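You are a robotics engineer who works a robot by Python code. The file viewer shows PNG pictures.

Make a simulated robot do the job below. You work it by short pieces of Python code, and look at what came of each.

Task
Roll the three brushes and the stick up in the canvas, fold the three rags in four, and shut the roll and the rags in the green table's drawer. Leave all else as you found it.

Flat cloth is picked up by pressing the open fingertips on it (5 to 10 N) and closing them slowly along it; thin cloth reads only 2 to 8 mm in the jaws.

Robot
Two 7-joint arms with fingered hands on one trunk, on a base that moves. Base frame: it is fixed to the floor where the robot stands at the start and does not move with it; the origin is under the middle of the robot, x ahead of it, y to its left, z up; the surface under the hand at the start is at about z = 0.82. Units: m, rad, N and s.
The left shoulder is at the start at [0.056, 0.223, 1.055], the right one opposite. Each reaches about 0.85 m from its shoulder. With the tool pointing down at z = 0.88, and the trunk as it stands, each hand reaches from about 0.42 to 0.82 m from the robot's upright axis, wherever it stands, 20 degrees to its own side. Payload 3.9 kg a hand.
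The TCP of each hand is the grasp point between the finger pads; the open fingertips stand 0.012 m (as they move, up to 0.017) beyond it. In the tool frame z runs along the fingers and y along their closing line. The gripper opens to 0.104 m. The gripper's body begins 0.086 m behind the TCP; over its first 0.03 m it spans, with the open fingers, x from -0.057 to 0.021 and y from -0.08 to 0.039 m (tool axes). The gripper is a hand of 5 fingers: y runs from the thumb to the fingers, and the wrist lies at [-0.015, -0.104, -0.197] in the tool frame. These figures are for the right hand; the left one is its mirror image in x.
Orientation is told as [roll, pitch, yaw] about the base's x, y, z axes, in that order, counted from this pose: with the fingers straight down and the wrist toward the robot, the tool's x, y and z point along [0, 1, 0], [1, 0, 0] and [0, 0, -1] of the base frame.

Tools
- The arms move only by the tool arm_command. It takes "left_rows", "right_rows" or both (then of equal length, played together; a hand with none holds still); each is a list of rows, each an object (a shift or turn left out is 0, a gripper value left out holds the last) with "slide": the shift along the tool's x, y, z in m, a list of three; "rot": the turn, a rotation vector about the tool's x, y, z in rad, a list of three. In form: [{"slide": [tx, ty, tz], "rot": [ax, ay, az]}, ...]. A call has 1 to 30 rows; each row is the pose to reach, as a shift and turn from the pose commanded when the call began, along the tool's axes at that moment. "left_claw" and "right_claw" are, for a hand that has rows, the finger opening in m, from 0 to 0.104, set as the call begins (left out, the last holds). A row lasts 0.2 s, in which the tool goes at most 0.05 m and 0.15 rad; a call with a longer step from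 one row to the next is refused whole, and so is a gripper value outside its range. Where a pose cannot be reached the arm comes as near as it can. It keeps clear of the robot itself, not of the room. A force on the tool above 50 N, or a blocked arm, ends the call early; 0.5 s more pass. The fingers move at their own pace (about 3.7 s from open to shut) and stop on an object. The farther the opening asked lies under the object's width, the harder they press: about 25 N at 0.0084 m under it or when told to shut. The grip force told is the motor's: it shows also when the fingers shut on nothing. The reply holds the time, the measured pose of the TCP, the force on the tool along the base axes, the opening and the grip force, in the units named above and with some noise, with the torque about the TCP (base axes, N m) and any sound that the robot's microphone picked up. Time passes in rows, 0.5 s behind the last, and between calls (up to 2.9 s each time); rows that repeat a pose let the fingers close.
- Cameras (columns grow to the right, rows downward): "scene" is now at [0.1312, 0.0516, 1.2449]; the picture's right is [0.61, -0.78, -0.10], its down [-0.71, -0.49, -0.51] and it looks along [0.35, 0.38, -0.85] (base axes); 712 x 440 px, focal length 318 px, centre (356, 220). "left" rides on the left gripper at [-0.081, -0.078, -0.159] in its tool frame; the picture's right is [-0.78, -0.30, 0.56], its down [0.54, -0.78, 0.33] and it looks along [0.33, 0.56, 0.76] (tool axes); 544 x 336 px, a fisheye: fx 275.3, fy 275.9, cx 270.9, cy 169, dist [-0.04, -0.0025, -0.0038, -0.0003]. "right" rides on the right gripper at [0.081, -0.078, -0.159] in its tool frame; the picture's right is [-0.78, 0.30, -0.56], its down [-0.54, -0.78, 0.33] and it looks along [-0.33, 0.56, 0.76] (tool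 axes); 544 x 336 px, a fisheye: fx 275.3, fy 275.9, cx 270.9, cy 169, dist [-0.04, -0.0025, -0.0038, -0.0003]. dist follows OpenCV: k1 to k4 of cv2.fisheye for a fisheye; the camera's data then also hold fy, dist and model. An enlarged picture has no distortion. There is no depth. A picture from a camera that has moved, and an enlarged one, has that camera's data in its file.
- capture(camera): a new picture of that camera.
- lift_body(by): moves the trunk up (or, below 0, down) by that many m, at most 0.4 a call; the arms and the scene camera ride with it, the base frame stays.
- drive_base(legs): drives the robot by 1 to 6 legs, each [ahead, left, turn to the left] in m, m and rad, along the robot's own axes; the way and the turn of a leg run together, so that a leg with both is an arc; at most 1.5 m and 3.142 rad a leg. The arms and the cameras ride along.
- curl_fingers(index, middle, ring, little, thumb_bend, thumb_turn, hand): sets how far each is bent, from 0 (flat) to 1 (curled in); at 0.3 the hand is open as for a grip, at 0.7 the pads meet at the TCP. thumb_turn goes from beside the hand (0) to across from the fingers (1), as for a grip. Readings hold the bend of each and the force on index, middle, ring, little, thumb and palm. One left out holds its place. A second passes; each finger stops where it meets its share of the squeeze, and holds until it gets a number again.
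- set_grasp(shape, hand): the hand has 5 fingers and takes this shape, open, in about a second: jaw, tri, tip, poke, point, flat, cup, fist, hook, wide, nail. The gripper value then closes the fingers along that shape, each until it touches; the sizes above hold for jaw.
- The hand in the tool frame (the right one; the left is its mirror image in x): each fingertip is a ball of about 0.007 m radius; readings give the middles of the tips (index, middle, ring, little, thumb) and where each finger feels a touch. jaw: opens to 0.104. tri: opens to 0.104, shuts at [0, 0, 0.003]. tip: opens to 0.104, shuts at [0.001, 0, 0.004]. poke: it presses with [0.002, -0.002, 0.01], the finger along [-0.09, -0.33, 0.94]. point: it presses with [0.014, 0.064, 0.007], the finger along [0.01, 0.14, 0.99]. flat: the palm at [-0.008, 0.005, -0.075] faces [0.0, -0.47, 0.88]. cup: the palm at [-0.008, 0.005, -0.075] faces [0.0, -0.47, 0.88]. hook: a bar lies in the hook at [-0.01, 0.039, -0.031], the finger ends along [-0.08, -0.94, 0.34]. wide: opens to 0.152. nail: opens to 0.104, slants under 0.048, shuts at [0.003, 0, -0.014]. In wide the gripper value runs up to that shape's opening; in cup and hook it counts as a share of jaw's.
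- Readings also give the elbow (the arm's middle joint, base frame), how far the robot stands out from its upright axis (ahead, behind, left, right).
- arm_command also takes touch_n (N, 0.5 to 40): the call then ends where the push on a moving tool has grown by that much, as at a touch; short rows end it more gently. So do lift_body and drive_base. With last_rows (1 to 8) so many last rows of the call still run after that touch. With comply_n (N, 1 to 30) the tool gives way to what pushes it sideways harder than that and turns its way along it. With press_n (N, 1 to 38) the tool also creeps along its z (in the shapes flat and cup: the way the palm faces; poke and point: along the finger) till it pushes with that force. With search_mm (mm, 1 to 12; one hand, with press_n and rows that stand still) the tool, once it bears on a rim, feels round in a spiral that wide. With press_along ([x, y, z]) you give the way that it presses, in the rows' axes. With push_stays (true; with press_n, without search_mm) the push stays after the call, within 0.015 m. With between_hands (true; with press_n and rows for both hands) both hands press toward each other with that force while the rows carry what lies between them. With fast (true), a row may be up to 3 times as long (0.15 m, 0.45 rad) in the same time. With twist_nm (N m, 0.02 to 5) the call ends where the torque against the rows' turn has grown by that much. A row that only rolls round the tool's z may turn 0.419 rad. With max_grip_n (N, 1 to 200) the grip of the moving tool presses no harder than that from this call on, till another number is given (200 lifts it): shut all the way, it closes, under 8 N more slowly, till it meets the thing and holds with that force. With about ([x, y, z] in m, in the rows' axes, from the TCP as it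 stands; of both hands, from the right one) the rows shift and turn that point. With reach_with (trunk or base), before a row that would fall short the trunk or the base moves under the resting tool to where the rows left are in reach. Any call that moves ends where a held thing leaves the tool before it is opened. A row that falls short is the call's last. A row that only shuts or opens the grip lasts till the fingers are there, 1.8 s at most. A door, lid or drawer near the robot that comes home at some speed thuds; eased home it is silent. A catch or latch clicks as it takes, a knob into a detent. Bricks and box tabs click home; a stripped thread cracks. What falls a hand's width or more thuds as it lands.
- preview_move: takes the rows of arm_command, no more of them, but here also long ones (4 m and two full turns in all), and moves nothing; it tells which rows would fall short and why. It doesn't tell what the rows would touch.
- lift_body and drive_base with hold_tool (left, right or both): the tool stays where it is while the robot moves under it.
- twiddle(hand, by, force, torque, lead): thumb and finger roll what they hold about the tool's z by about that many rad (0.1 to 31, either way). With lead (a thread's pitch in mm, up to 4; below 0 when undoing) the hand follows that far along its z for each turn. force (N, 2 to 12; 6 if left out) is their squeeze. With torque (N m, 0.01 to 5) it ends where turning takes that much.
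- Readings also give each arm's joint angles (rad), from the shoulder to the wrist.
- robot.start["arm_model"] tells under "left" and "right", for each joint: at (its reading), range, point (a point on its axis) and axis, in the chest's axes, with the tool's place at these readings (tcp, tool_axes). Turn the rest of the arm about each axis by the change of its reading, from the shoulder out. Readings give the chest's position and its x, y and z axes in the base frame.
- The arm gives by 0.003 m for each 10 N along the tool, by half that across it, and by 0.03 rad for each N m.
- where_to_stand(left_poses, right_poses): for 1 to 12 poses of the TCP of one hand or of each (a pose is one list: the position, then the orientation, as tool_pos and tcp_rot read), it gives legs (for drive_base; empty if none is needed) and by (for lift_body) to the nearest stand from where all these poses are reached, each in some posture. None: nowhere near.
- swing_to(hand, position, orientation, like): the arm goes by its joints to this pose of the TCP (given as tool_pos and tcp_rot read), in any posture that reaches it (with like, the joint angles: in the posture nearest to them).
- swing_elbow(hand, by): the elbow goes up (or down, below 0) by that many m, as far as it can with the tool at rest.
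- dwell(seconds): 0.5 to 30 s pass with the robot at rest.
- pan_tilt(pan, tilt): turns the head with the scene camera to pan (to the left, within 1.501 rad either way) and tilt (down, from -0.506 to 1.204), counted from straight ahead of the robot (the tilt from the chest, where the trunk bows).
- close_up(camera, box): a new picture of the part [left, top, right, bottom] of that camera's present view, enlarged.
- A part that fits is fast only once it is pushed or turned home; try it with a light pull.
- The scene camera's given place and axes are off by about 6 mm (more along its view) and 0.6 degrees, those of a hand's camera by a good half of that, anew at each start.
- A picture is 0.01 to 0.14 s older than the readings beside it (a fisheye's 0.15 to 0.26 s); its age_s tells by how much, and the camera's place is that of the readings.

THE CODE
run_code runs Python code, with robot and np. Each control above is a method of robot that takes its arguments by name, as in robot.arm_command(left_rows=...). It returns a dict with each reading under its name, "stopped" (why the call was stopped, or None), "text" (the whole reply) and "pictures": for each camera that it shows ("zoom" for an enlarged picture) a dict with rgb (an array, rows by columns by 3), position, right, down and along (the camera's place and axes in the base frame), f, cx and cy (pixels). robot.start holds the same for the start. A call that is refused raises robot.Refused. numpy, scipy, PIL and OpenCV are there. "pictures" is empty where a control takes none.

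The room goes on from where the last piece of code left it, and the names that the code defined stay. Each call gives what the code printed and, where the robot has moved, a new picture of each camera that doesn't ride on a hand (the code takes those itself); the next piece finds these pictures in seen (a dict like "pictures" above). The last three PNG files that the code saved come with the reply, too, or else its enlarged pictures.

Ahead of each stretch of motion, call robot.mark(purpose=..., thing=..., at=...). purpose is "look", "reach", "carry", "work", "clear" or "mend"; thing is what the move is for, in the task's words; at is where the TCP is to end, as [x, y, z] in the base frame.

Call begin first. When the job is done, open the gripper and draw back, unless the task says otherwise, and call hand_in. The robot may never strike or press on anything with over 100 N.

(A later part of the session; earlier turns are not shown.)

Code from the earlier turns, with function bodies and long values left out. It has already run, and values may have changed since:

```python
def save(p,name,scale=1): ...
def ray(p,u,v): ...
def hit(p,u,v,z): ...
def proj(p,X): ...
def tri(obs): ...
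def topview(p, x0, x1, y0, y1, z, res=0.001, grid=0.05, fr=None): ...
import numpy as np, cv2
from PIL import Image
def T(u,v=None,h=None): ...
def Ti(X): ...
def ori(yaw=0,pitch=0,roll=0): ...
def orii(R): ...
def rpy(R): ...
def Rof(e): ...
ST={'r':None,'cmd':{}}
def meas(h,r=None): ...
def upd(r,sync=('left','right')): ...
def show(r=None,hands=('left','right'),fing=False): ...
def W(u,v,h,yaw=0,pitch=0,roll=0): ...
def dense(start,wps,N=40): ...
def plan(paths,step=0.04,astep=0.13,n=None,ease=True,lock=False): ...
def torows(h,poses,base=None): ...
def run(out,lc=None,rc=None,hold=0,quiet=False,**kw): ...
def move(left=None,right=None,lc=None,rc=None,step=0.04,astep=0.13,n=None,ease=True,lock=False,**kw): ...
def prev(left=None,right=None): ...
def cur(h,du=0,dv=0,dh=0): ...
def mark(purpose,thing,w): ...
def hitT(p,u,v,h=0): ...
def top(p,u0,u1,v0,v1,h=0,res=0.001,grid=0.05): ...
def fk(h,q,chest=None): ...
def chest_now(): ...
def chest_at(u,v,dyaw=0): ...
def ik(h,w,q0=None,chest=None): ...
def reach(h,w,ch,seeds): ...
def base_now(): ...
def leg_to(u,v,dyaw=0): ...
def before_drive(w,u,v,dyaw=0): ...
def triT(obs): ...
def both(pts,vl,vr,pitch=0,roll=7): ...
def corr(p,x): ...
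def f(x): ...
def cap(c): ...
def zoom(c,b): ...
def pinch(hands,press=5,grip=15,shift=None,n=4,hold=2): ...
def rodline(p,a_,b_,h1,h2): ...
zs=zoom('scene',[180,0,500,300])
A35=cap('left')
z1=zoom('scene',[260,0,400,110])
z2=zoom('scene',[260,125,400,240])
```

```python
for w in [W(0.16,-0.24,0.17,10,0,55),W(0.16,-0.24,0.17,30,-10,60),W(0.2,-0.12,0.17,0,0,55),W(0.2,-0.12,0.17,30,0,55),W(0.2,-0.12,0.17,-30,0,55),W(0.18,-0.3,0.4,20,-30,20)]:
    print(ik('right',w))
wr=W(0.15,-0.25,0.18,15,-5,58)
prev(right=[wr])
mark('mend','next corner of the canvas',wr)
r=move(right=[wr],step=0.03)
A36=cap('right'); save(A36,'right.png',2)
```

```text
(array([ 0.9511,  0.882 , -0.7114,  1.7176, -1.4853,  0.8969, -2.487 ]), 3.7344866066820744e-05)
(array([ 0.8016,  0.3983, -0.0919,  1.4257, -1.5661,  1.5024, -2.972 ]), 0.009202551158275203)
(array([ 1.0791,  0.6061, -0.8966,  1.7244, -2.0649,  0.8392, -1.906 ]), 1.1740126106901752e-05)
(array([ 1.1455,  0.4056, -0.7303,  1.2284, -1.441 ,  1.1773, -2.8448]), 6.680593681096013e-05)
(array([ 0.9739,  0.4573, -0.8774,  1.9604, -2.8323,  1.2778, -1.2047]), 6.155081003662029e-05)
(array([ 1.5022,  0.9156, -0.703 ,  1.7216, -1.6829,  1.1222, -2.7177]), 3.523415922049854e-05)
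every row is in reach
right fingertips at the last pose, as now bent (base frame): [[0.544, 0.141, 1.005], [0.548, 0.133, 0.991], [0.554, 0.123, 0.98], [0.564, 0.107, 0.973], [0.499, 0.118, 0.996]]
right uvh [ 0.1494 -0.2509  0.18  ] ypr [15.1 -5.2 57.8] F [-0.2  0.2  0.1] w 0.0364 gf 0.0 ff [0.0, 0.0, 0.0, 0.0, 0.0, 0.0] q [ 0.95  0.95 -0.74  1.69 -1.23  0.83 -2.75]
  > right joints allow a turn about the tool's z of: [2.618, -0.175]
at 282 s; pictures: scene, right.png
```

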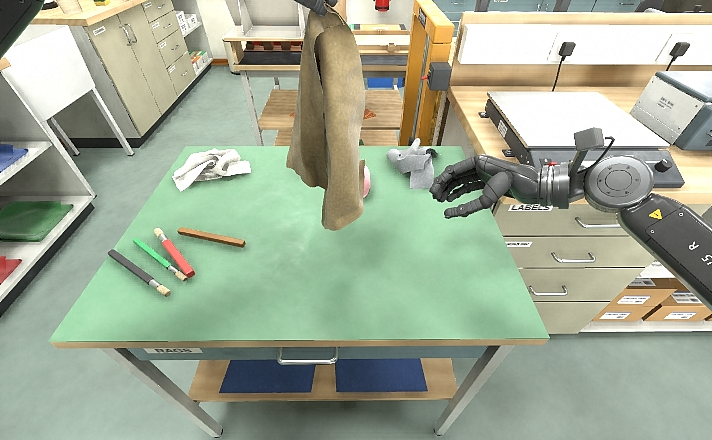

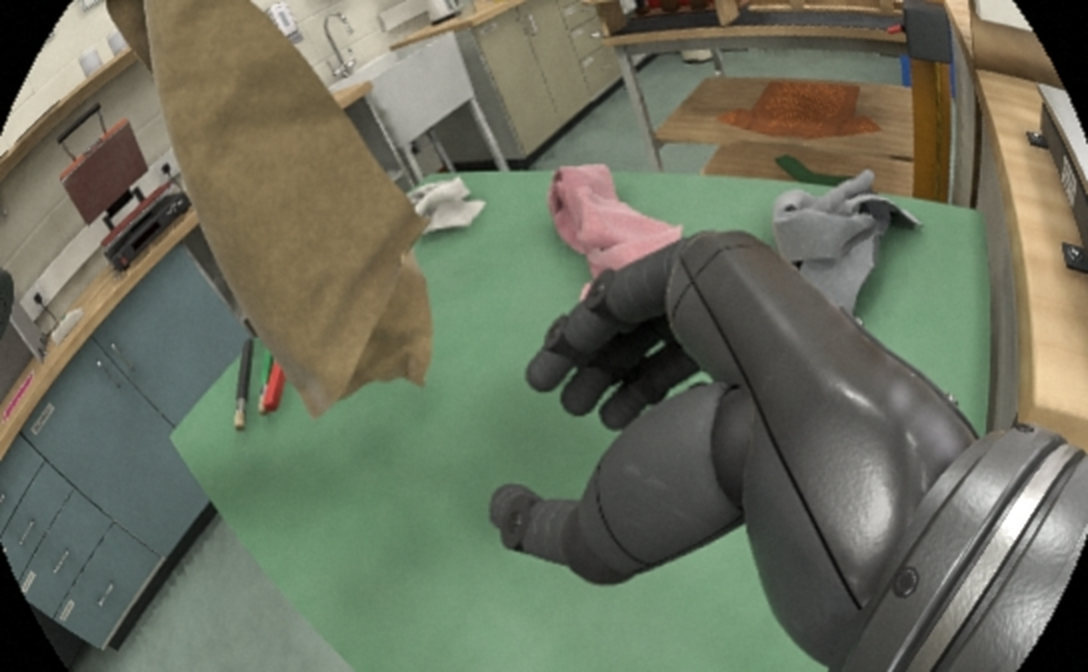

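```python
zr=zoom('right',[110,70,250,220]); z2=zoom('scene',[275,135,385,240])
im=np.zeros((544,544+712,3),np.uint8); im[:,:544]=zr['rgb']; im[:440,544:]=z2['rgb']; Image.fromarray(im).save('z.png')
sc=cap('scene')
for n,(a_,b_) in dict(corner=((428,222),(365,160)),low=((318,416),(330,229)),low2=((424,384),(326,188))).items():
    X,e=triT([(A36,a_[0]/2,a_[1]/2),(sc,b_[0],b_[1])]); print(n,X,e,np.linalg.norm(X-Ti(meas('left')[0])))
```

```text
corner [ 0.2319 -0.1253  0.2061] [0.0007, 0.0007] 0.2552676513542658
low [ 0.1274 -0.0663  0.1354] [0.001, 0.001] 0.3187415740048279
low2 [ 0.2122 -0.0662  0.1195] [0.0325, 0.0325] 0.3317342079352954
at 282 s; pictures: z.png
```

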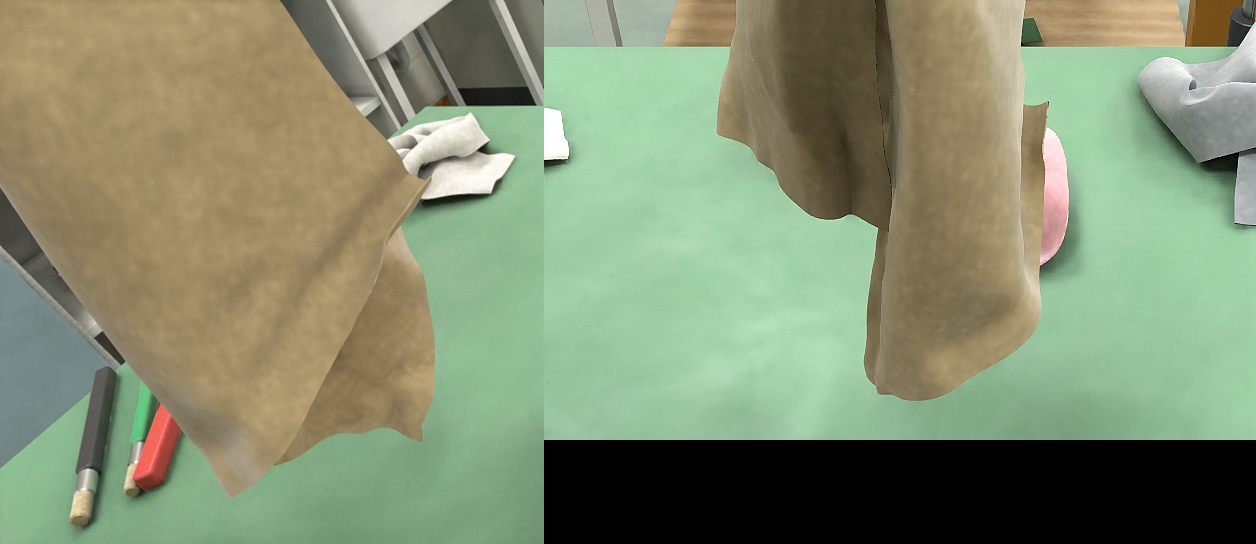

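```python
r=move(left=[W(0.18,-0.07,0.45,-90,-40,-7)],astep=0.1)
```

```text
left uvh [ 0.1794 -0.0696  0.45  ] ypr [-89.6 -40.1  -7.2] F [-0.7  0.2  0.3] w 0.0 gf 20.8 ff [0.1, 0.0, 0.1, 0.0, 0.1, 0.1] q [ 1.75  0.28 -0.75  0.78  2.21 -1.52 -0.8 ]
  > left joints allow a turn about the tool's z of: [0.175, -2.793]
at 285 s; pictures: scene
```

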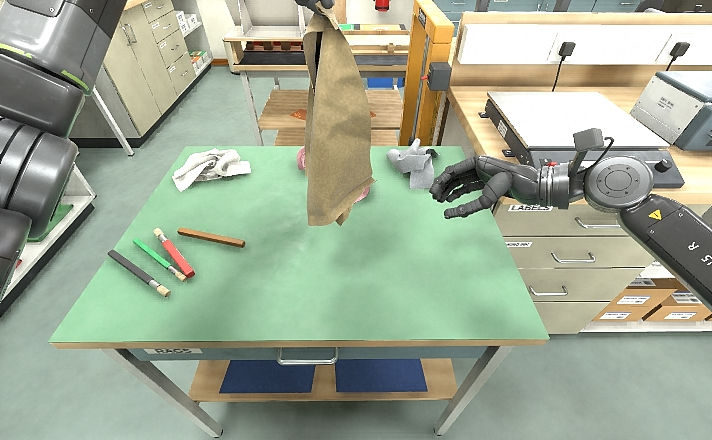

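```python
zr=zoom('right',[70,70,240,240]); z2=zoom('scene',[270,125,410,240])
def duo(a,b,name='z.png'):
    A_,B_=np.asarray(a['rgb']),np.asarray(b['rgb']); im=np.zeros((max(A_.shape[0],B_.shape[0]),A_.shape[1]+B_.shape[1],3),np.uint8)
    im[:A_.shape[0],:A_.shape[1]]=A_; im[:B_.shape[0],A_.shape[1]:]=B_; Image.fromarray(im).save(name)
duo(zr,z2)
```

```text
at 286 s; pictures: z.png
```

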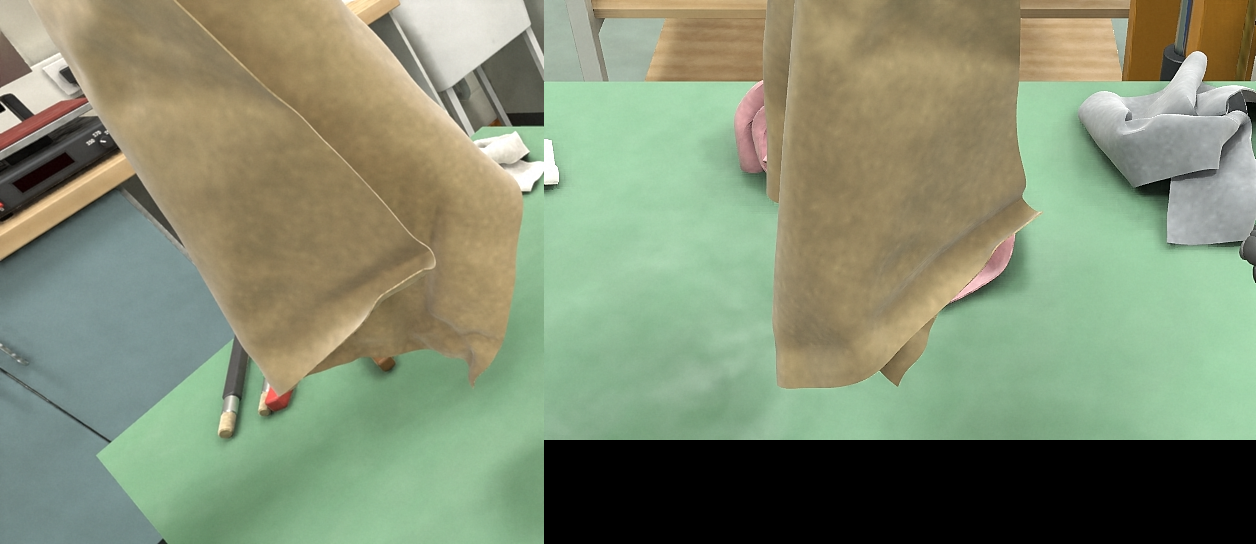

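```python
pp=Ti(meas('left')[0])
for n,(a_,b_) in dict(corner=((433,266),(1041-544,212)),low=((283,394),(779-544,387)),low2=((473,386),(899-544,387)),crease=((420,243),(1024-544,197))).items():
    X,e=triT([(zr,*a_),(z2,*b_)]); print(n,X,e,np.linalg.norm(X-pp))
z1=zoom('scene',[270,0,400,120]); z3=zoom('left',[230,170,400,330]); duo(z3,z1)
```

```text
corner [ 0.18   -0.1438  0.2021] [0.0017, 0.0017] 0.2587476349695463
low [ 0.1181 -0.0329  0.1499] [0.0025, 0.0025] 0.3084644600774741
low2 [ 0.1853 -0.0792  0.089 ] [0.0018, 0.0018] 0.36116464917804125
crease [ 0.1838 -0.1361  0.2087] [0.0029, 0.0029] 0.25029414867701705
at 286 s; pictures: z.png
```

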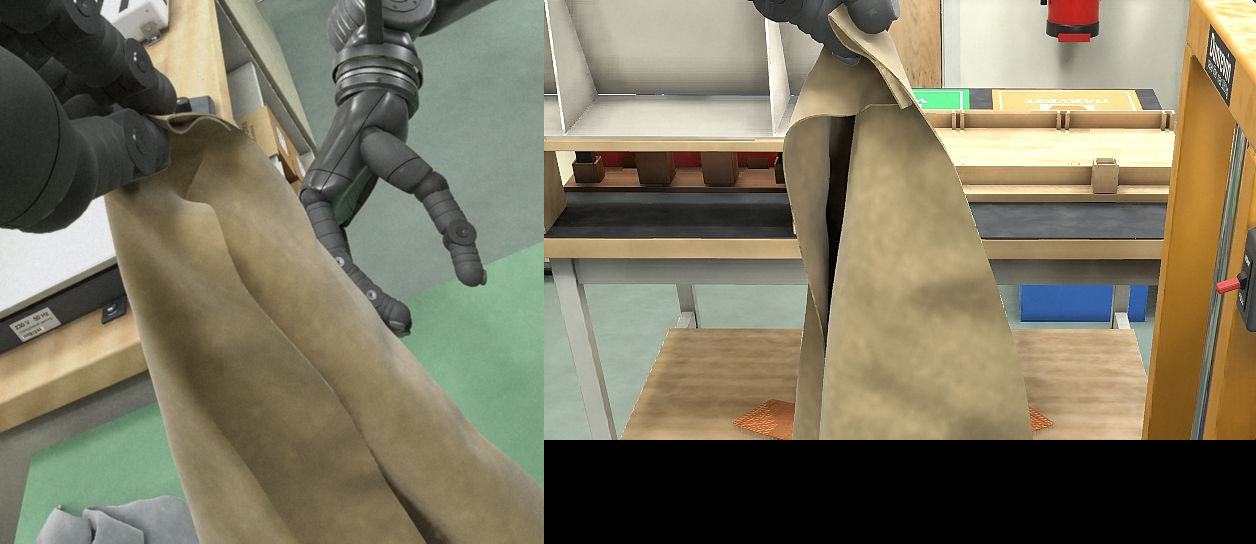

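```python
g=np.array([0.175,-0.126,0.210])
pre=g-0.045*np.array([-0.4,0.9,-0.15])
wg=W(*g,22,0,60)
mark('mend','next corner of the canvas',wg)
r=move(right=[W(*pre,22,0,60),wg],rc=0.034,step=0.02)
A37=cap('right'); z2=zoom('scene',[300,125,440,240]); duo(A37,z2)
```

```text
right uvh [ 0.1746 -0.1251  0.2099] ypr [22.1  0.2 60. ] F [-0.1 -0.2 -0.2] w 0.0351 gf 0.1 ff [0.1, 0.0, 0.0, 0.0, 0.0, 0.0] q [ 1.19  0.61 -0.89  1.52 -1.35  0.93 -2.56]
  > right joints allow a turn about the tool's z of: [2.094, -0.175]
at 288 s; pictures: scene, z.png
```

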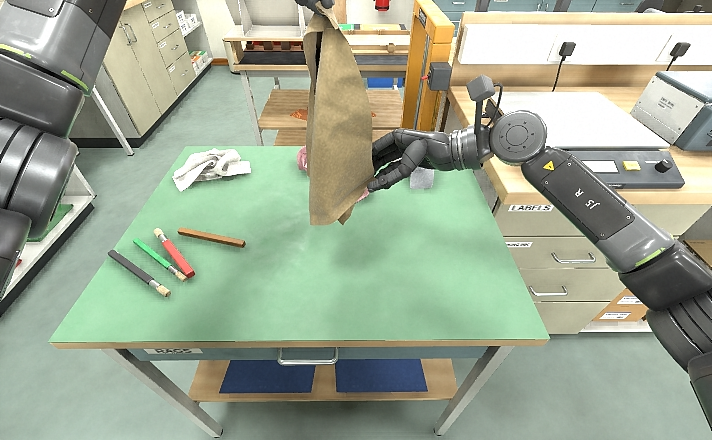

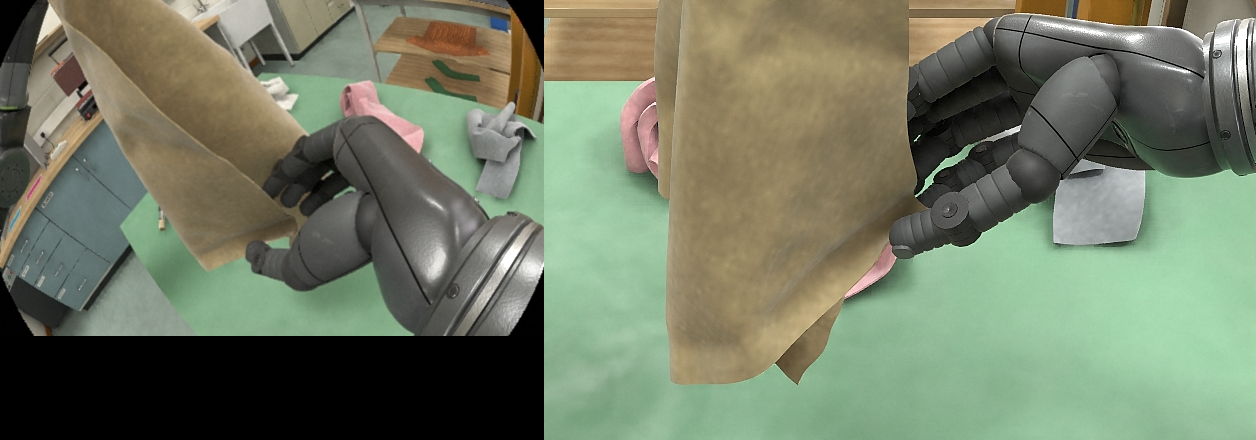

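```python
r=move(right=[cur('right',-0.001,0.004,0.001)],rc=0,max_grip_n=20,n=2,hold=5)
wl=W(0.10,-0.11,0.37,-40,-20,-15); wr=W(0.25,-0.31,0.37,20,-10,30)
print(ik('left',wl),ik('right',wr))
for v_,h_ in((-0.26,0.30),(-0.13,0.16),(0.0,0.02)):
    print(ik('left',W(0.035,v_,h_,-10,0,-10)),ik('right',W(0.31,v_,h_,35,-10,10)))
mark('mend','spread the canvas',wr)
r=move(left=[wl],right=[wr],step=0.025)
zs=zoom('scene',[230,0,560,260]); save(zs,'z.png',1.5)
```

```text
right uvh [ 0.1741 -0.121   0.2112] ypr [22.1  0.3 60. ] F [-0.1  0.   0. ] w 0.0 gf 7.7 ff [0.0, 0.0, 0.0, 0.0, 0.1, 0.1] q [ 1.19  0.61 -0.9   1.52 -1.36  0.93 -2.54]
  > right joints allow a turn about the tool's z of: [2.094, -0.349]
(array([ 1.5764,  0.4817, -0.796 ,  1.8307,  1.3393, -1.3389,  0.623 ]), 8.118798403528585e-05) (array([ 1.7039,  0.6732, -0.9017,  1.0803, -1.4549,  1.3506, -2.9417]), 4.1456212730519924e-05)
(array([ 1.7963, -0.0677, -1.1364,  1.6426,  1.0973, -1.7764,  1.4608]), 8.636223721224534e-05) (array([ 1.7936,  0.5917, -1.3151,  1.1625, -1.5715,  1.0594, -2.972 ]), 0.039333019001237146)
(array([ 1.179 ,  0.2425, -0.9673,  2.1382,  0.7119, -1.902 ,  1.2562]), 9.156167887650665e-05) (array([ 1.6441,  0.366 , -1.5015,  1.079 , -1.5754,  0.7871, -2.972 ]), 0.010869963934242355)
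(array([ 0.4922,  0.5367, -0.6142,  2.2689,  0.4671, -1.5834,  0.7887]), 0.00010377351495741175) (array([ 1.467 , -0.0213, -1.6759,  0.6977, -1.5813,  0.5228, -2.972 ]), 0.009163869230865793)
left uvh [ 0.1012 -0.1097  0.3696] ypr [-40.3 -20.3 -14.9] F [ 0.1 -0.9  0.5] w 0.0 gf 20.2 ff [0.1, 0.0, 0.0, 0.0, 0.0, 0.0] q [ 1.84  0.63 -1.18  1.83  1.53 -1.04  0.66]
right uvh [ 0.2492 -0.3106  0.3691] ypr [ 19.9 -10.   30.2] F [-0.8  0.8 -0.8] w 0.0 gf 20.4 ff [0.1, 0.0, 0.0, 0.0, 0.1, 0.1] q [ 1.69  0.68 -0.88  1.09 -1.46  1.36 -2.94]
  > left joints allow a turn about the tool's z of: [2.269, -2.967]
  > right joints allow a turn about the tool's z of: [1.745, 0.0]
at 294 s; pictures: scene, z.png
```

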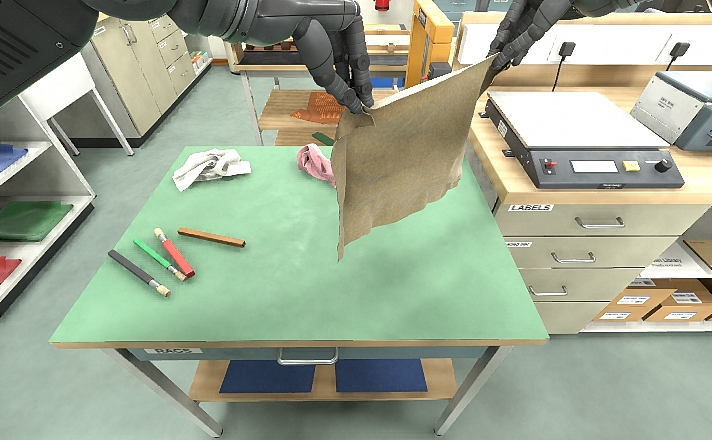

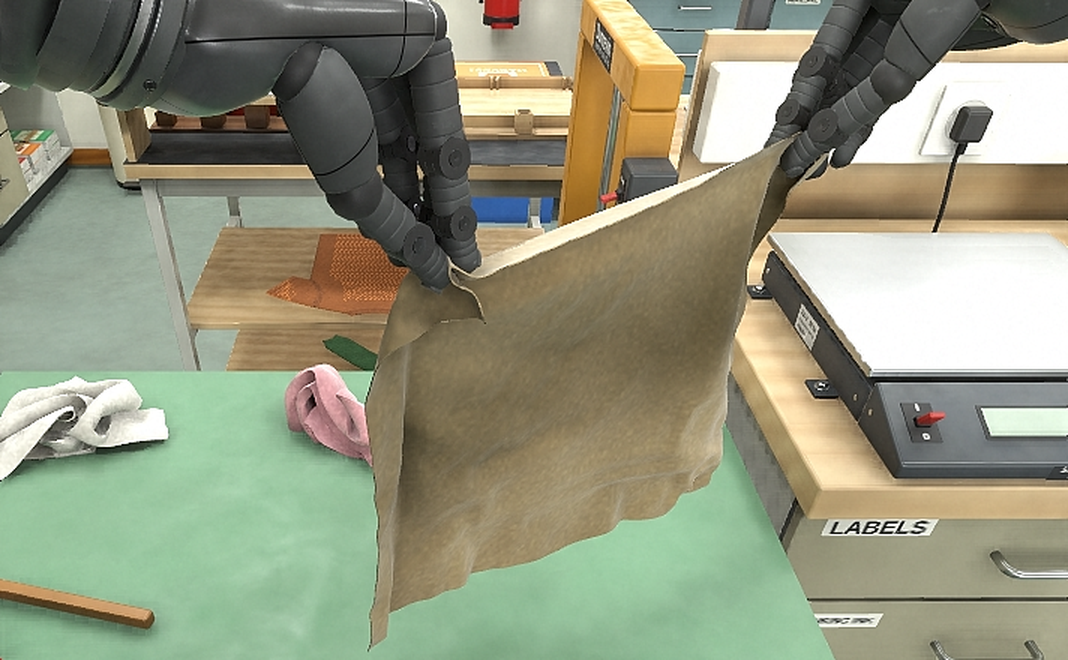

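```python
Lw=[W(0.05,-0.21,0.34,-20,-12,-12),W(0.025,-0.28,0.285,-5,-5,-10),W(0.03,-0.14,0.15,0,0,-8),W(0.035,-0.02,0.04,0,0,-7),W(0.057,0.015,0.018,0,0,-7)]
Rw=[W(0.278,-0.305,0.34,15,-10,22),W(0.272,-0.28,0.285,15,-8,15),W(0.277,-0.14,0.15,25,-5,10),W(0.282,-0.02,0.04,28,-3,7),W(0.304,0.015,0.018,28,-3,7)]
prev(left=Lw,right=Rw)
out=plan(dict(left=Lw,right=Rw),step=0.03,lock=True)
d=[np.linalg.norm(a[0]-b[0]) for a,b in zip(out['left'],out['right'])]; print(np.round(d,3))
```

```text
every row is in reach
left fingertips at the last pose, as now bent (base frame): [[0.4, 0.368, 0.835], [0.396, 0.386, 0.834], [0.391, 0.403, 0.835], [0.39, 0.419, 0.845], [0.389, 0.374, 0.835]]
right fingertips at the last pose, as now bent (base frame): [[0.643, 0.416, 0.836], [0.648, 0.402, 0.834], [0.658, 0.387, 0.836], [0.668, 0.374, 0.846], [0.638, 0.406, 0.834]]
[0.247 0.245 0.246 0.247 0.246 0.245 0.245 0.247 0.247 0.247 0.247 0.247 0.247 0.247 0.247 0.247 0.247 0.247 0.247 0.247 0.247 0.247 0.247]
at 297 s; pictures: scene
```

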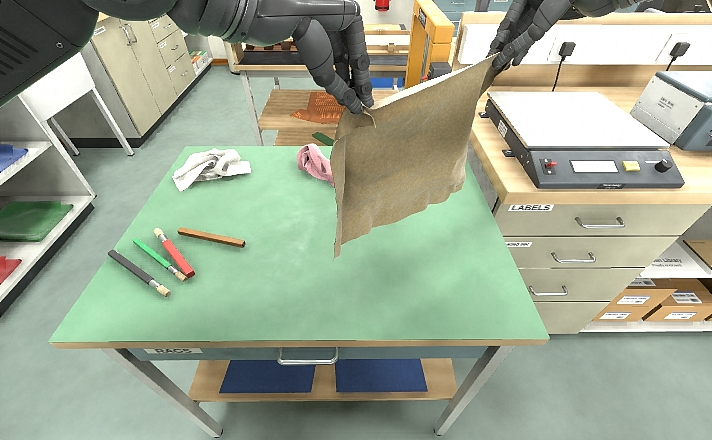

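```python
mark('mend','lay the canvas flat',Rw[-1])
r=run(out)
A38={c:cap(c) for c in('left','right')}
duo(A38['left'],A38['right'])
```

```text
left uvh [0.057  0.0164 0.0189] ypr [ 0.2  0.  -7. ] F [3.6 0.  0.2] w 0.0 gf 20.1 ff [0.1, 0.1, 0.0, 0.1, 0.0, 0.0] q [ 1.73  0.75 -2.04  2.22  0.66 -1.15  1.82]
right uvh [0.3056 0.0171 0.0177] ypr [28.  -3.2  7. ] F [-4.1 -0.9 -0.2] w 0.0 gf 20.0 ff [0.0, 0.1, 0.1, 0.1, 0.1, 0.0] q [ 1.43 -0.21 -1.42  0.43 -1.83  0.74 -2.96]
  > left joints allow a turn about the tool's z of: [0.873, -1.571]
  > right joints allow a turn about the tool's z of: [0.524, 0.0]
at 303 s; pictures: scene, z.png
```

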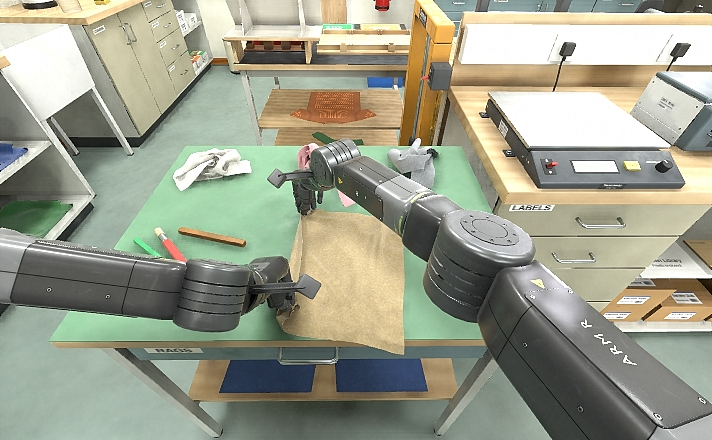

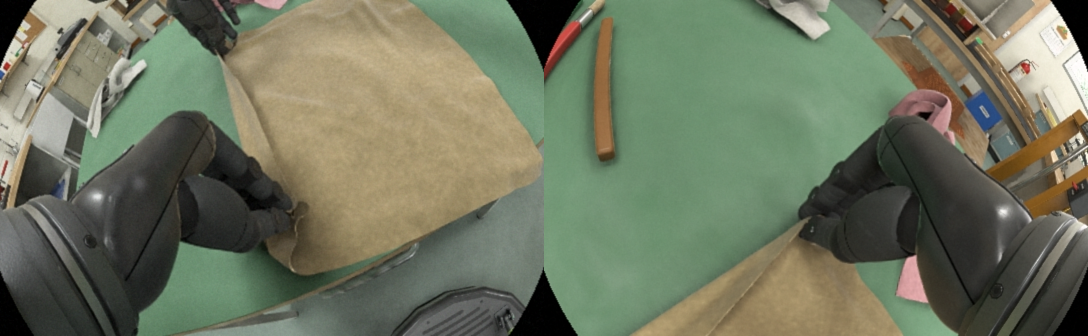

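```python
mark('clear','canvas',W(0.05,0.15,0.08))
r=move(left=[cur('left',0.003,0.004,-0.003)],right=[cur('right',0,0.004,-0.002)],lc=0.03,rc=0.03,n=2,hold=2,quiet=True)
r=move(left=[cur('left',0,0.02,0.012),W(0.08,0.12,0.08,-15,0,-5),W(0.13,0.24,0.09,-35,0,-3)],right=[cur('right',0,0.02,0.012),W(0.27,-0.02,0.09,20,-3,7),W(0.13,-0.33,0.12,0,0,7)],lc=0.104,step=0.04)
zs=zoom('scene',[240,180,460,370]); save(zs,'z.png',2)
a=top(zs,-0.05,0.40,-0.32,0.10,0.001,res=0.0007); Image.fromarray(a).save('a.png')
```

```text
left uvh [0.1293 0.2389 0.0904] ypr [-34.8  -0.2  -3. ] F [-0.3 -0.1  0. ] w 0.097 gf 0.0 ff [0.0, 0.0, 0.0, 0.1, 0.0, 0.0] q [ 1.94  1.24 -2.01  1.71  1.84 -0.77 -0.24]
right uvh [ 0.1306 -0.3301  0.1208] ypr [0.1 0.3 6.9] F [-0.2 -0.3 -0.3] w 0.0299 gf 0.1 ff [0.0, 0.0, 0.0, 0.1, 0.0, 0.1] q [ 1.83  1.06 -1.79  2.01 -2.02  1.04 -2.01]
  > left joints allow a turn about the tool's z of: [2.618, -3.142]
  > right joints allow a turn about the tool's z of: [5.585, -0.524]
at 310 s; pictures: scene, z.png, a.png
```

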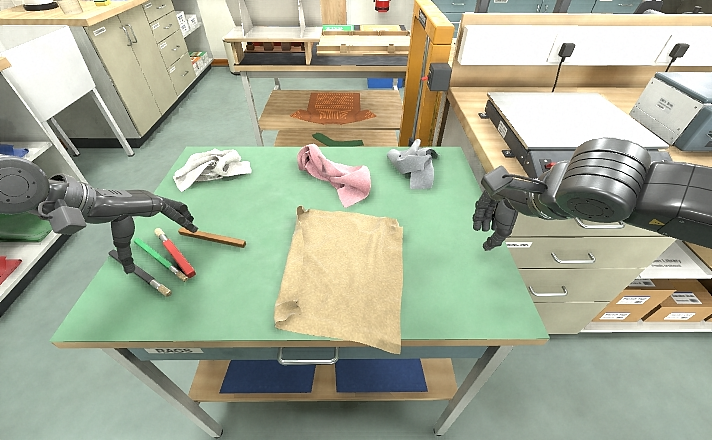

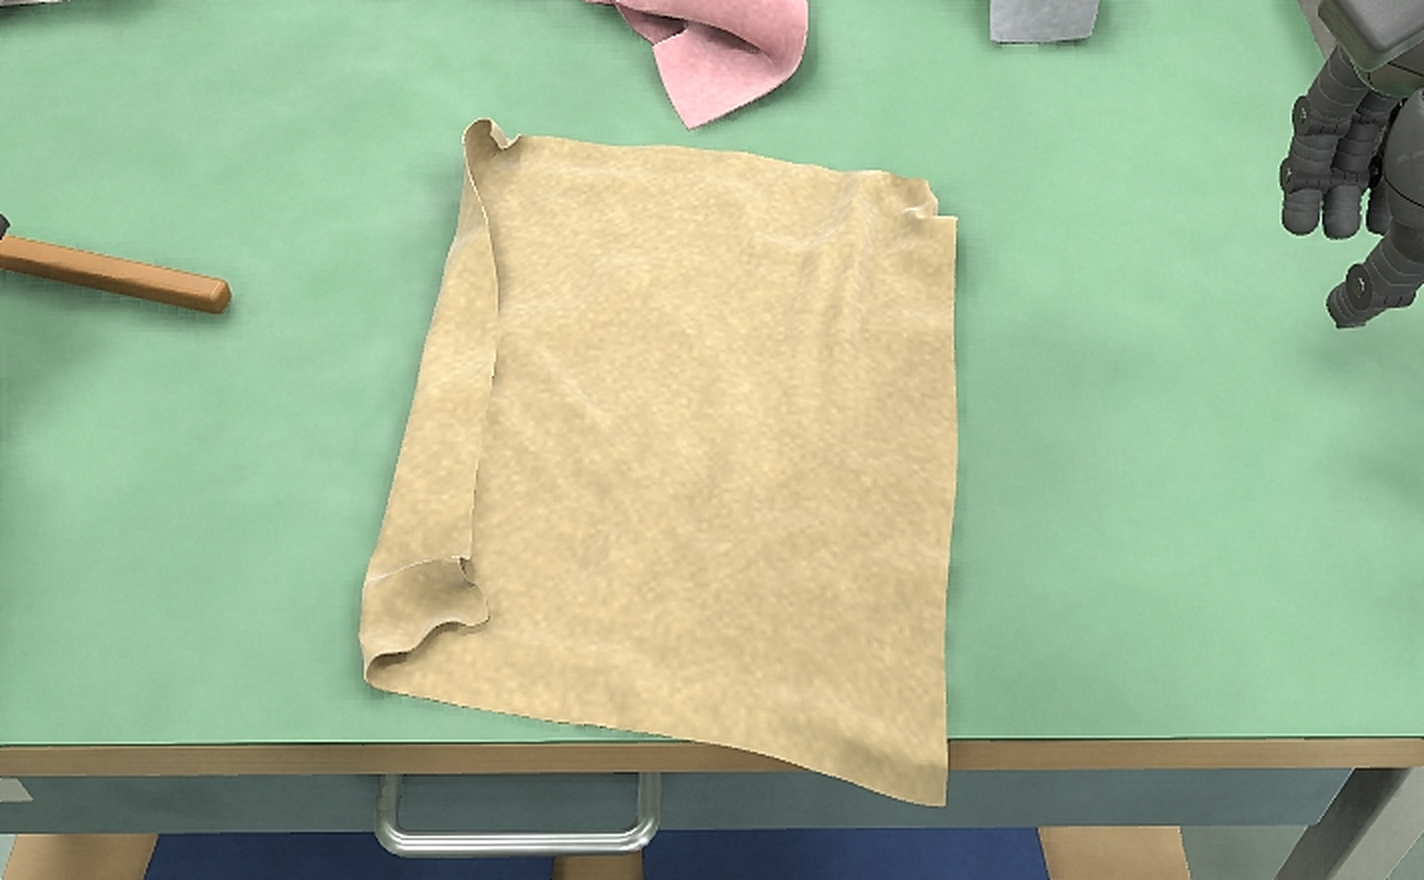

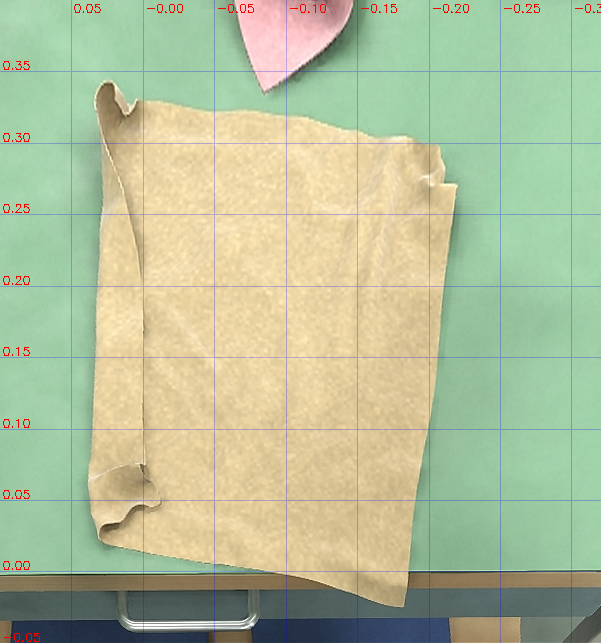

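```python
wl=W(0.05,0.008,0.045,-5,0,-3)
mark('mend','folded-over strip of the canvas',wl)
r=move(left=[W(0.075,0.08,0.07,-15,0,-3),wl],lc=0.04,step=0.03)
A39=cap('left'); zl=zoom('left',[240,150,420,330]); z2=zoom('scene',[260,270,330,340]); duo(zl,z2)
a=top(A39,-0.02,0.15,-0.08,0.08,0.01,res=0.0004); Image.fromarray(a).save('a.png')
```

```text
left uvh [0.0501 0.0093 0.0443] ypr [-5.2  0.2 -3. ] F [0.2 0.2 0. ] w 0.0403 gf 0.0 ff [0.0, 0.0, 0.0, 0.0, 0.0, 0.0] q [ 1.8   0.73 -2.    2.25  0.76 -1.18  1.7 ]
  > left joints allow a turn about the tool's z of: [0.873, -1.571]
at 314 s; pictures: scene, z.png, a.png
```

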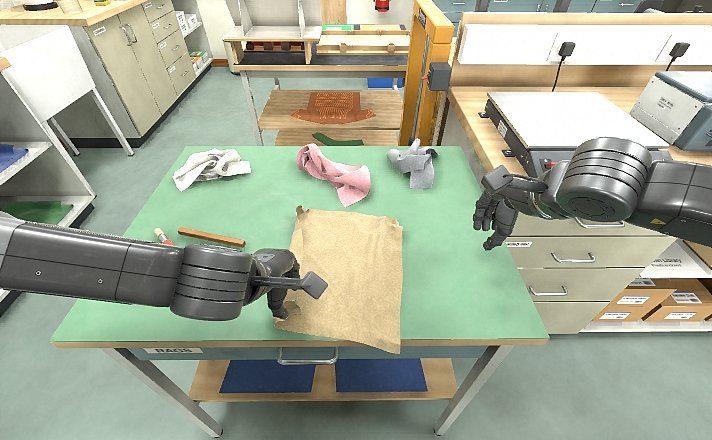

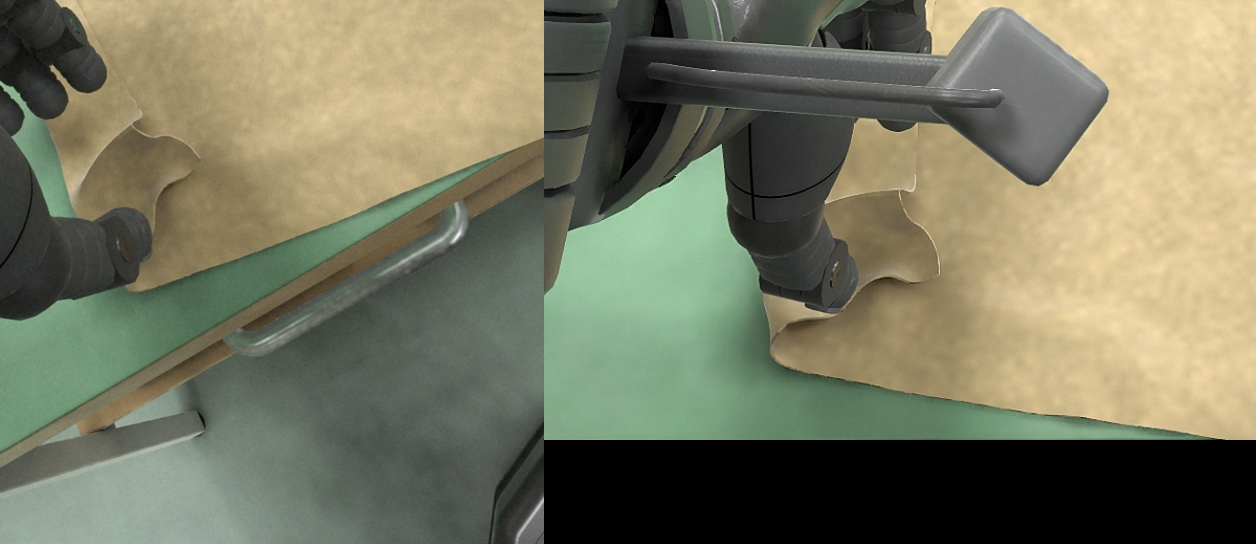

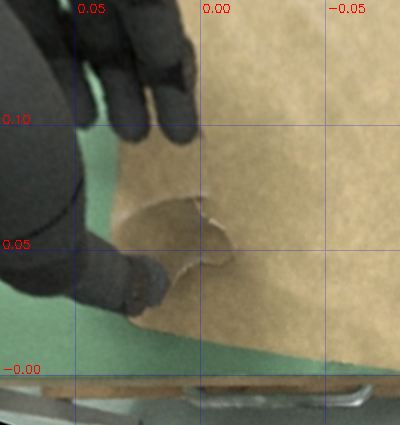

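```python
print(triT([(zl,200,158),(z2,939-544,277)]),triT([(zl,140,118),(z2,912-544,190)]))
r=move(left=[W(0.054,0.003,0.0165,-5,0,-2)],step=0.012,quiet=True)
r=move(left=[cur('left')],lc=0,max_grip_n=20,n=1,hold=6)
r=move(left=[W(0.054,0.012,0.04,-5,0,-4),W(0.056,0.045,0.048,-5,0,-7),W(0.06,0.08,0.03,-8,0,-7),W(0.066,0.10,0.017,-8,0,-7)],step=0.015)
A39=cap('left'); z2=zoom('scene',[240,180,460,370]); duo(A39,z2)
```

```text
(array([ 0.0536, -0.0101, -0.0105]), [0.0007, 0.0007]) (array([ 0.0695, -0.0028,  0.0109]), [0.0007, 0.0007])
left uvh [0.0533 0.0031 0.0169] ypr [-5.2  0.  -1.8] F [0.3 0.3 0.2] w 0.0 gf 20.6 ff [0.0, 0.0, 0.1, 0.0, 0.0, 0.0] q [ 1.72  0.68 -2.02  2.21  0.68 -1.2   1.73]
  > left joints allow a turn about the tool's z of: [0.873, -1.571]
left uvh [0.0658 0.1004 0.0164] ypr [-7.6 -0.3 -7.3] F [0.3 0.1 0.2] w 0.0 gf 20.1 ff [0.1, 0.0, 0.1, 0.0, 0.0, 0.0] q [ 1.78  1.06 -2.11  2.19  0.71 -0.84  1.43]
  > left joints allow a turn about the tool's z of: [0.524, -1.92]
at 322 s; pictures: scene, z.png
```

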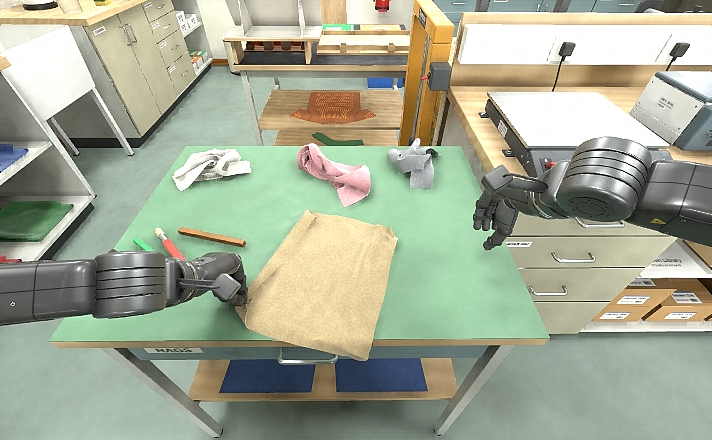

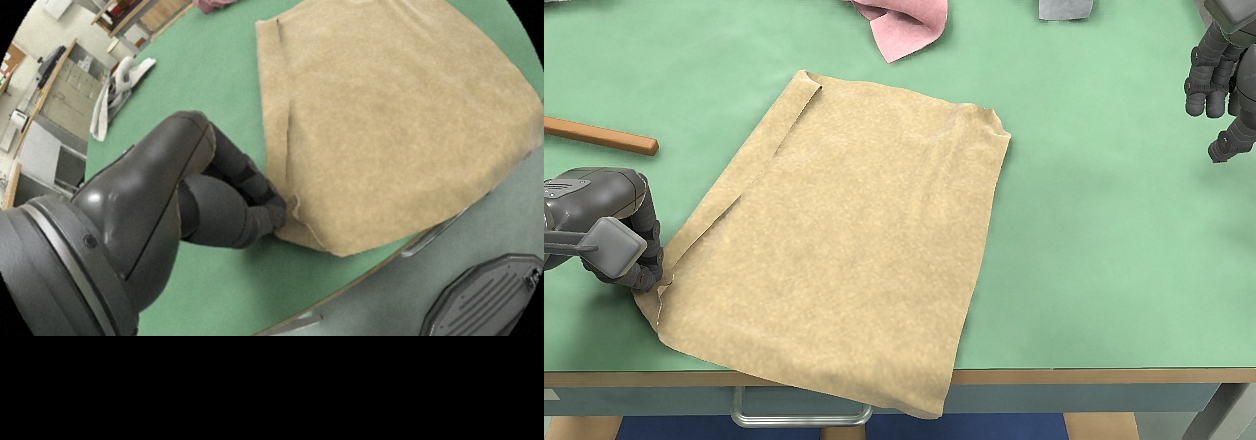

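```python
for n,px in dict(D=(803,70),A=(1008,135),A2=(990,108),B=(941,417),C=(660,340)).items(): print(n,hitT(z2,px[0]-544,px[1],0.002))
pl=Ti(ST['cmd']['left'][0])[:2]; pr=np.array([0.245,-0.165])
def rot2(v,deg): a=np.radians(deg); return np.array([[np.cos(a),-np.sin(a)],[np.sin(a),np.cos(a)]])@v
mark('mend','square the canvas',W(pr[0],pr[1],0.013))
r=move(right=[W(pr[0]-0.02,pr[1]-0.03,0.06,-10,0,5),W(pr[0],pr[1],0.0135,-15,0,5)],rc=0.03,step=0.03,quiet=True)
r=move(right=[cur('right')],n=1,hold=1,press_n=4)
pl2=np.array([0.062,0.03]); Lw=[];Rw=[]
for s in (0.33,0.66,1.0):
    a=pl+(pl2-pl)*s; b=a+rot2(pr-pl,17*s)
    Lw.append(W(a[0],a[1],0.017,-8+10*s,0,-7)); Rw.append(W(b[0],b[1],Ti(ST['cmd']['right'][0])[2],-15+17*s,0,5))
print(Ti(Rw[-1][0]))
r=move(left=Lw,right=Rw,step=0.008,lock=True)
A39=cap('left'); z2=zoom('scene',[240,180,460,370]); duo(A39,z2)
```

```text
D [0.3229 0.0035 0.002 ]
A [ 0.2319 -0.202   0.002 ]
A2 [ 0.2684 -0.1876  0.002 ]
B [-0.0357 -0.1289  0.002 ]
C [0.0213 0.0791 0.002 ]
right uvh [ 0.2454 -0.1634  0.0124] ypr [-15.   -0.3   5. ] F [ 0.4 -0.3  3.2] w 0.0302 gf 0.0 ff [0.1, 3.2, 0.1, 0.0, 0.0, 0.0] q [ 1.6   0.33 -1.84  1.38 -2.24  1.12 -1.54]
  > right_touch: [-, [-0.016, 0.0197, 0.0102], -, -, -]
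  > right joints allow a turn about the tool's z of: [1.222, -0.873]
[ 0.3109 -0.1715  0.0114]
left uvh [0.0617 0.0297 0.0175] ypr [ 1.5  0.  -7. ] F [ 0.   0.2 -0.1] w 0.0 gf 19.4 ff [0.0, 0.0, 0.1, 0.0, 0.0, 0.1] q [ 1.7   0.79 -2.01  2.22  0.66 -1.15  1.79]
right uvh [ 0.3101 -0.1721  0.0124] ypr [1.8 0.1 5. ] F [-2.  -0.4  4. ] w 0.0296 gf 0.1 ff [0.1, 4.2, 0.0, 0.1, 0.0, 0.0] q [ 1.57  0.28 -1.79  1.02 -1.99  0.82 -2.16]
  > right_touch: [-, [-0.015, 0.0196, 0.0104], -, -, -]
  > left joints allow a turn about the tool's z of: [0.873, -1.571]
  > right joints allow a turn about the tool's z of: [1.047, -0.349]
at 328 s; pictures: scene, z.png
```

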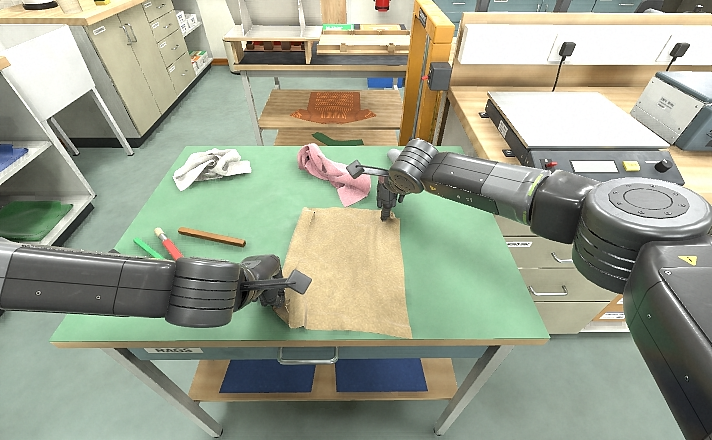

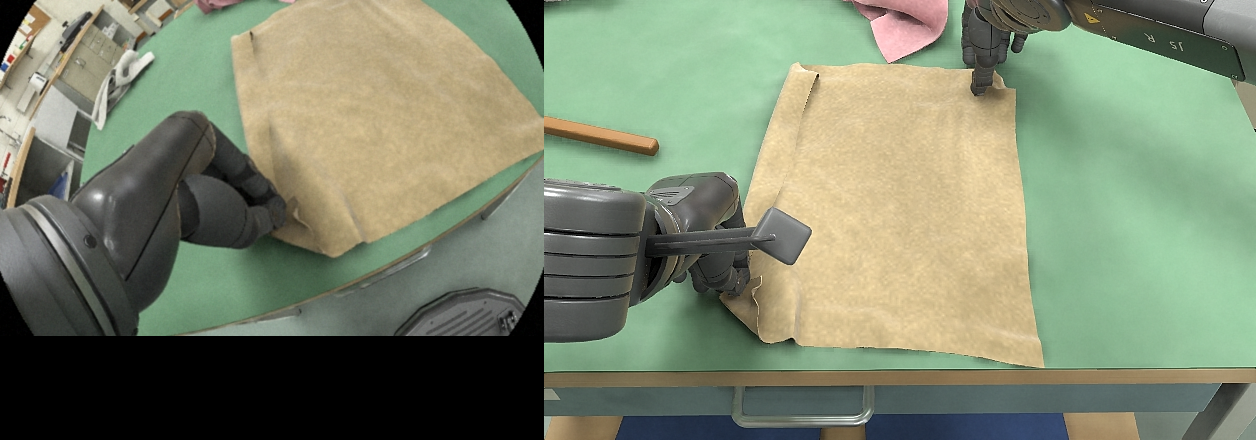

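```python
r=move(left=[cur('left',-0.003,0.012,0)],step=0.006,quiet=True)
mark('clear','canvas',cur('left',0,0.02,0.04))
r=move(left=[cur('left')],right=[cur('right',0,0,0.02)],lc=0.035,n=3,quiet=True)
zs=zoom('scene',[85,205,255,310]); a=top(zs,0.04,0.30,0.1,0.42,0.007,res=0.0006)
wl=W(0.162,0.293,0.055,-38,0,-2)
mark('reach','the three brushes',wl)
r=move(left=[cur('left',0,0.01,0.03),W(0.10,0.16,0.075,-20,0,-3),wl],right=[W(0.25,-0.25,0.08,0,0,5),W(0.12,-0.33,0.10,0,0,7)],lc=0.104,step=0.035,quiet=True)
A40=cap('left'); b=top(A40,0.04,0.30,0.1,0.42,0.007,res=0.0006)
Image.fromarray(np.hstack([a,b])).save('a.png')
zs=zoom('scene',[240,180,460,370]); a=top(zs,-0.03,0.38,-0.26,0.10,0.001,res=0.0006); Image.fromarray(a).save('b.png')
show(hands=['left'],fing=True)
```

```text
left uvh [0.1613 0.2929 0.0557] ypr [-37.8  -0.1  -1.8] F [ 0.5 -0.3  0.3] w 0.0967 gf 0.0 ff [0.1, 0.1, 0.1, 0.0, 0.0, 0.0] q [ 1.8   1.18 -1.98  1.43  2.08 -0.77 -0.64]
  tips [[0.2034, 0.252, 0.0532], [0.2145, 0.2655, 0.0513], [0.2256, 0.2788, 0.0545], [0.2329, 0.2928, 0.0739], [0.1147, 0.3293, 0.0543]] bend [0.3, 0.3, 0.3, 0.3, 0.35, 0.97]
  > left joints allow a turn about the tool's z of: [1.396, -3.665]
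  > right joints allow a turn about the tool's z of: [5.411, -0.524]
at 334 s; pictures: scene, a.png, b.png
```

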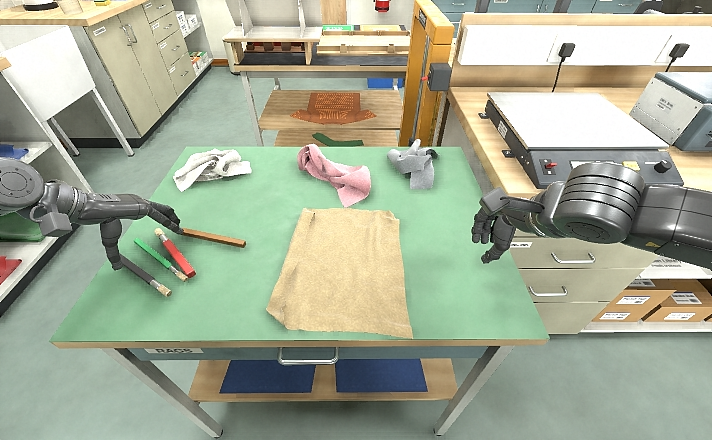

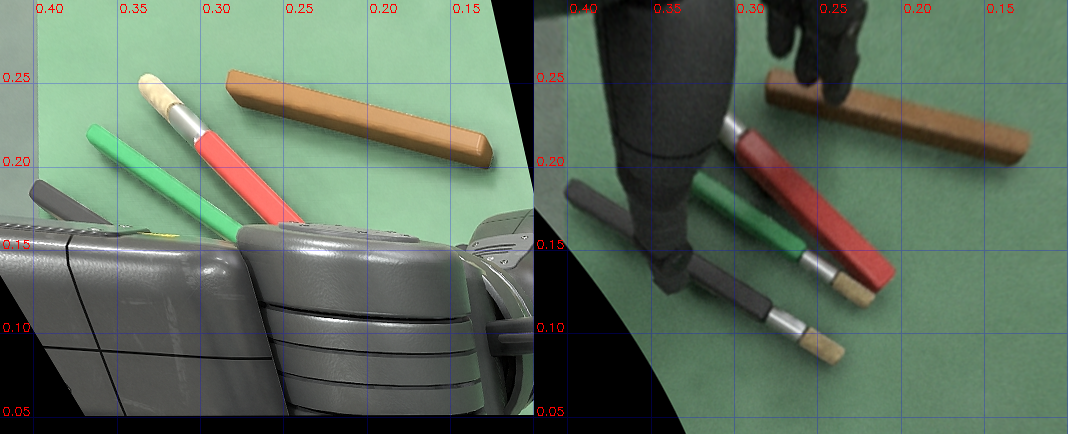

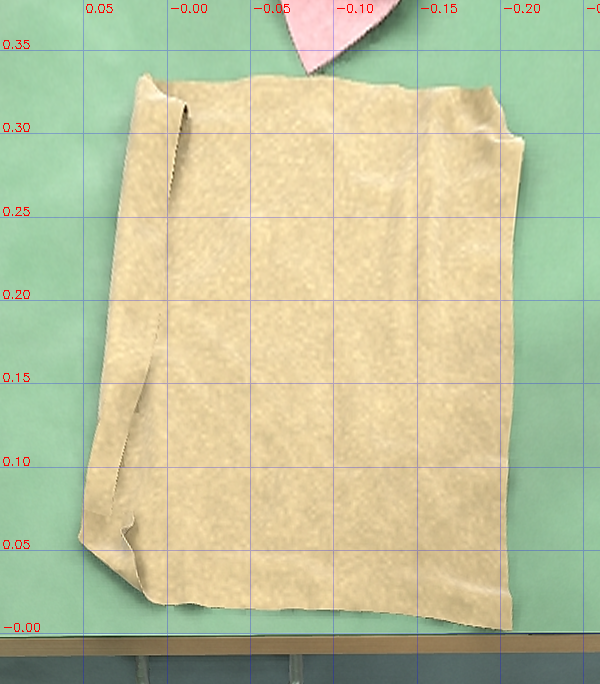

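```python
w0=W(0.175,0.003,0.0135,-97,0,-3)
mark('mend','smooth the hem of the canvas open',w0)
r=move(left=[W(0.17,0.10,0.06,-75,0,-3),W(0.175,0.003,0.035,-97,0,-3),w0],lc=0.016,step=0.025,quiet=True)
r=move(left=[cur('left')],n=1,hold=1,press_n=3)
r=move(left=[cur('left',0.004,0.036,0)],lc=0.085,n=10,ease=False,hold=1,press_n=3)
A41=cap('left'); z2=zoom('scene',[240,180,460,370]); duo(A41,z2)
```

```text
left uvh [0.1745 0.0023 0.0125] ypr [-97.1   0.2  -3.2] F [-0.  -0.3  4.1] w 0.0159 gf 0.1 ff [0.0, 0.1, 0.0, 0.0, 0.0, 0.0] q [ 1.57  0.47 -1.79  1.07  2.29 -1.13 -1.3 ]
  > left joints allow a turn about the tool's z of: [0.698, -0.873]
left uvh [0.1786 0.0378 0.0126] ypr [-97.1  -0.3  -3.1] F [ 0.1 -0.8  3.1] w 0.0827 gf 0.1 ff [0.1, 0.2, 0.0, 0.1, 0.0, 0.0] q [ 1.55  0.52 -1.75  1.04  2.29 -1.18 -1.37]
  > left joints allow a turn about the tool's z of: [0.698, -0.873]
at 341 s; pictures: scene, z.png
```

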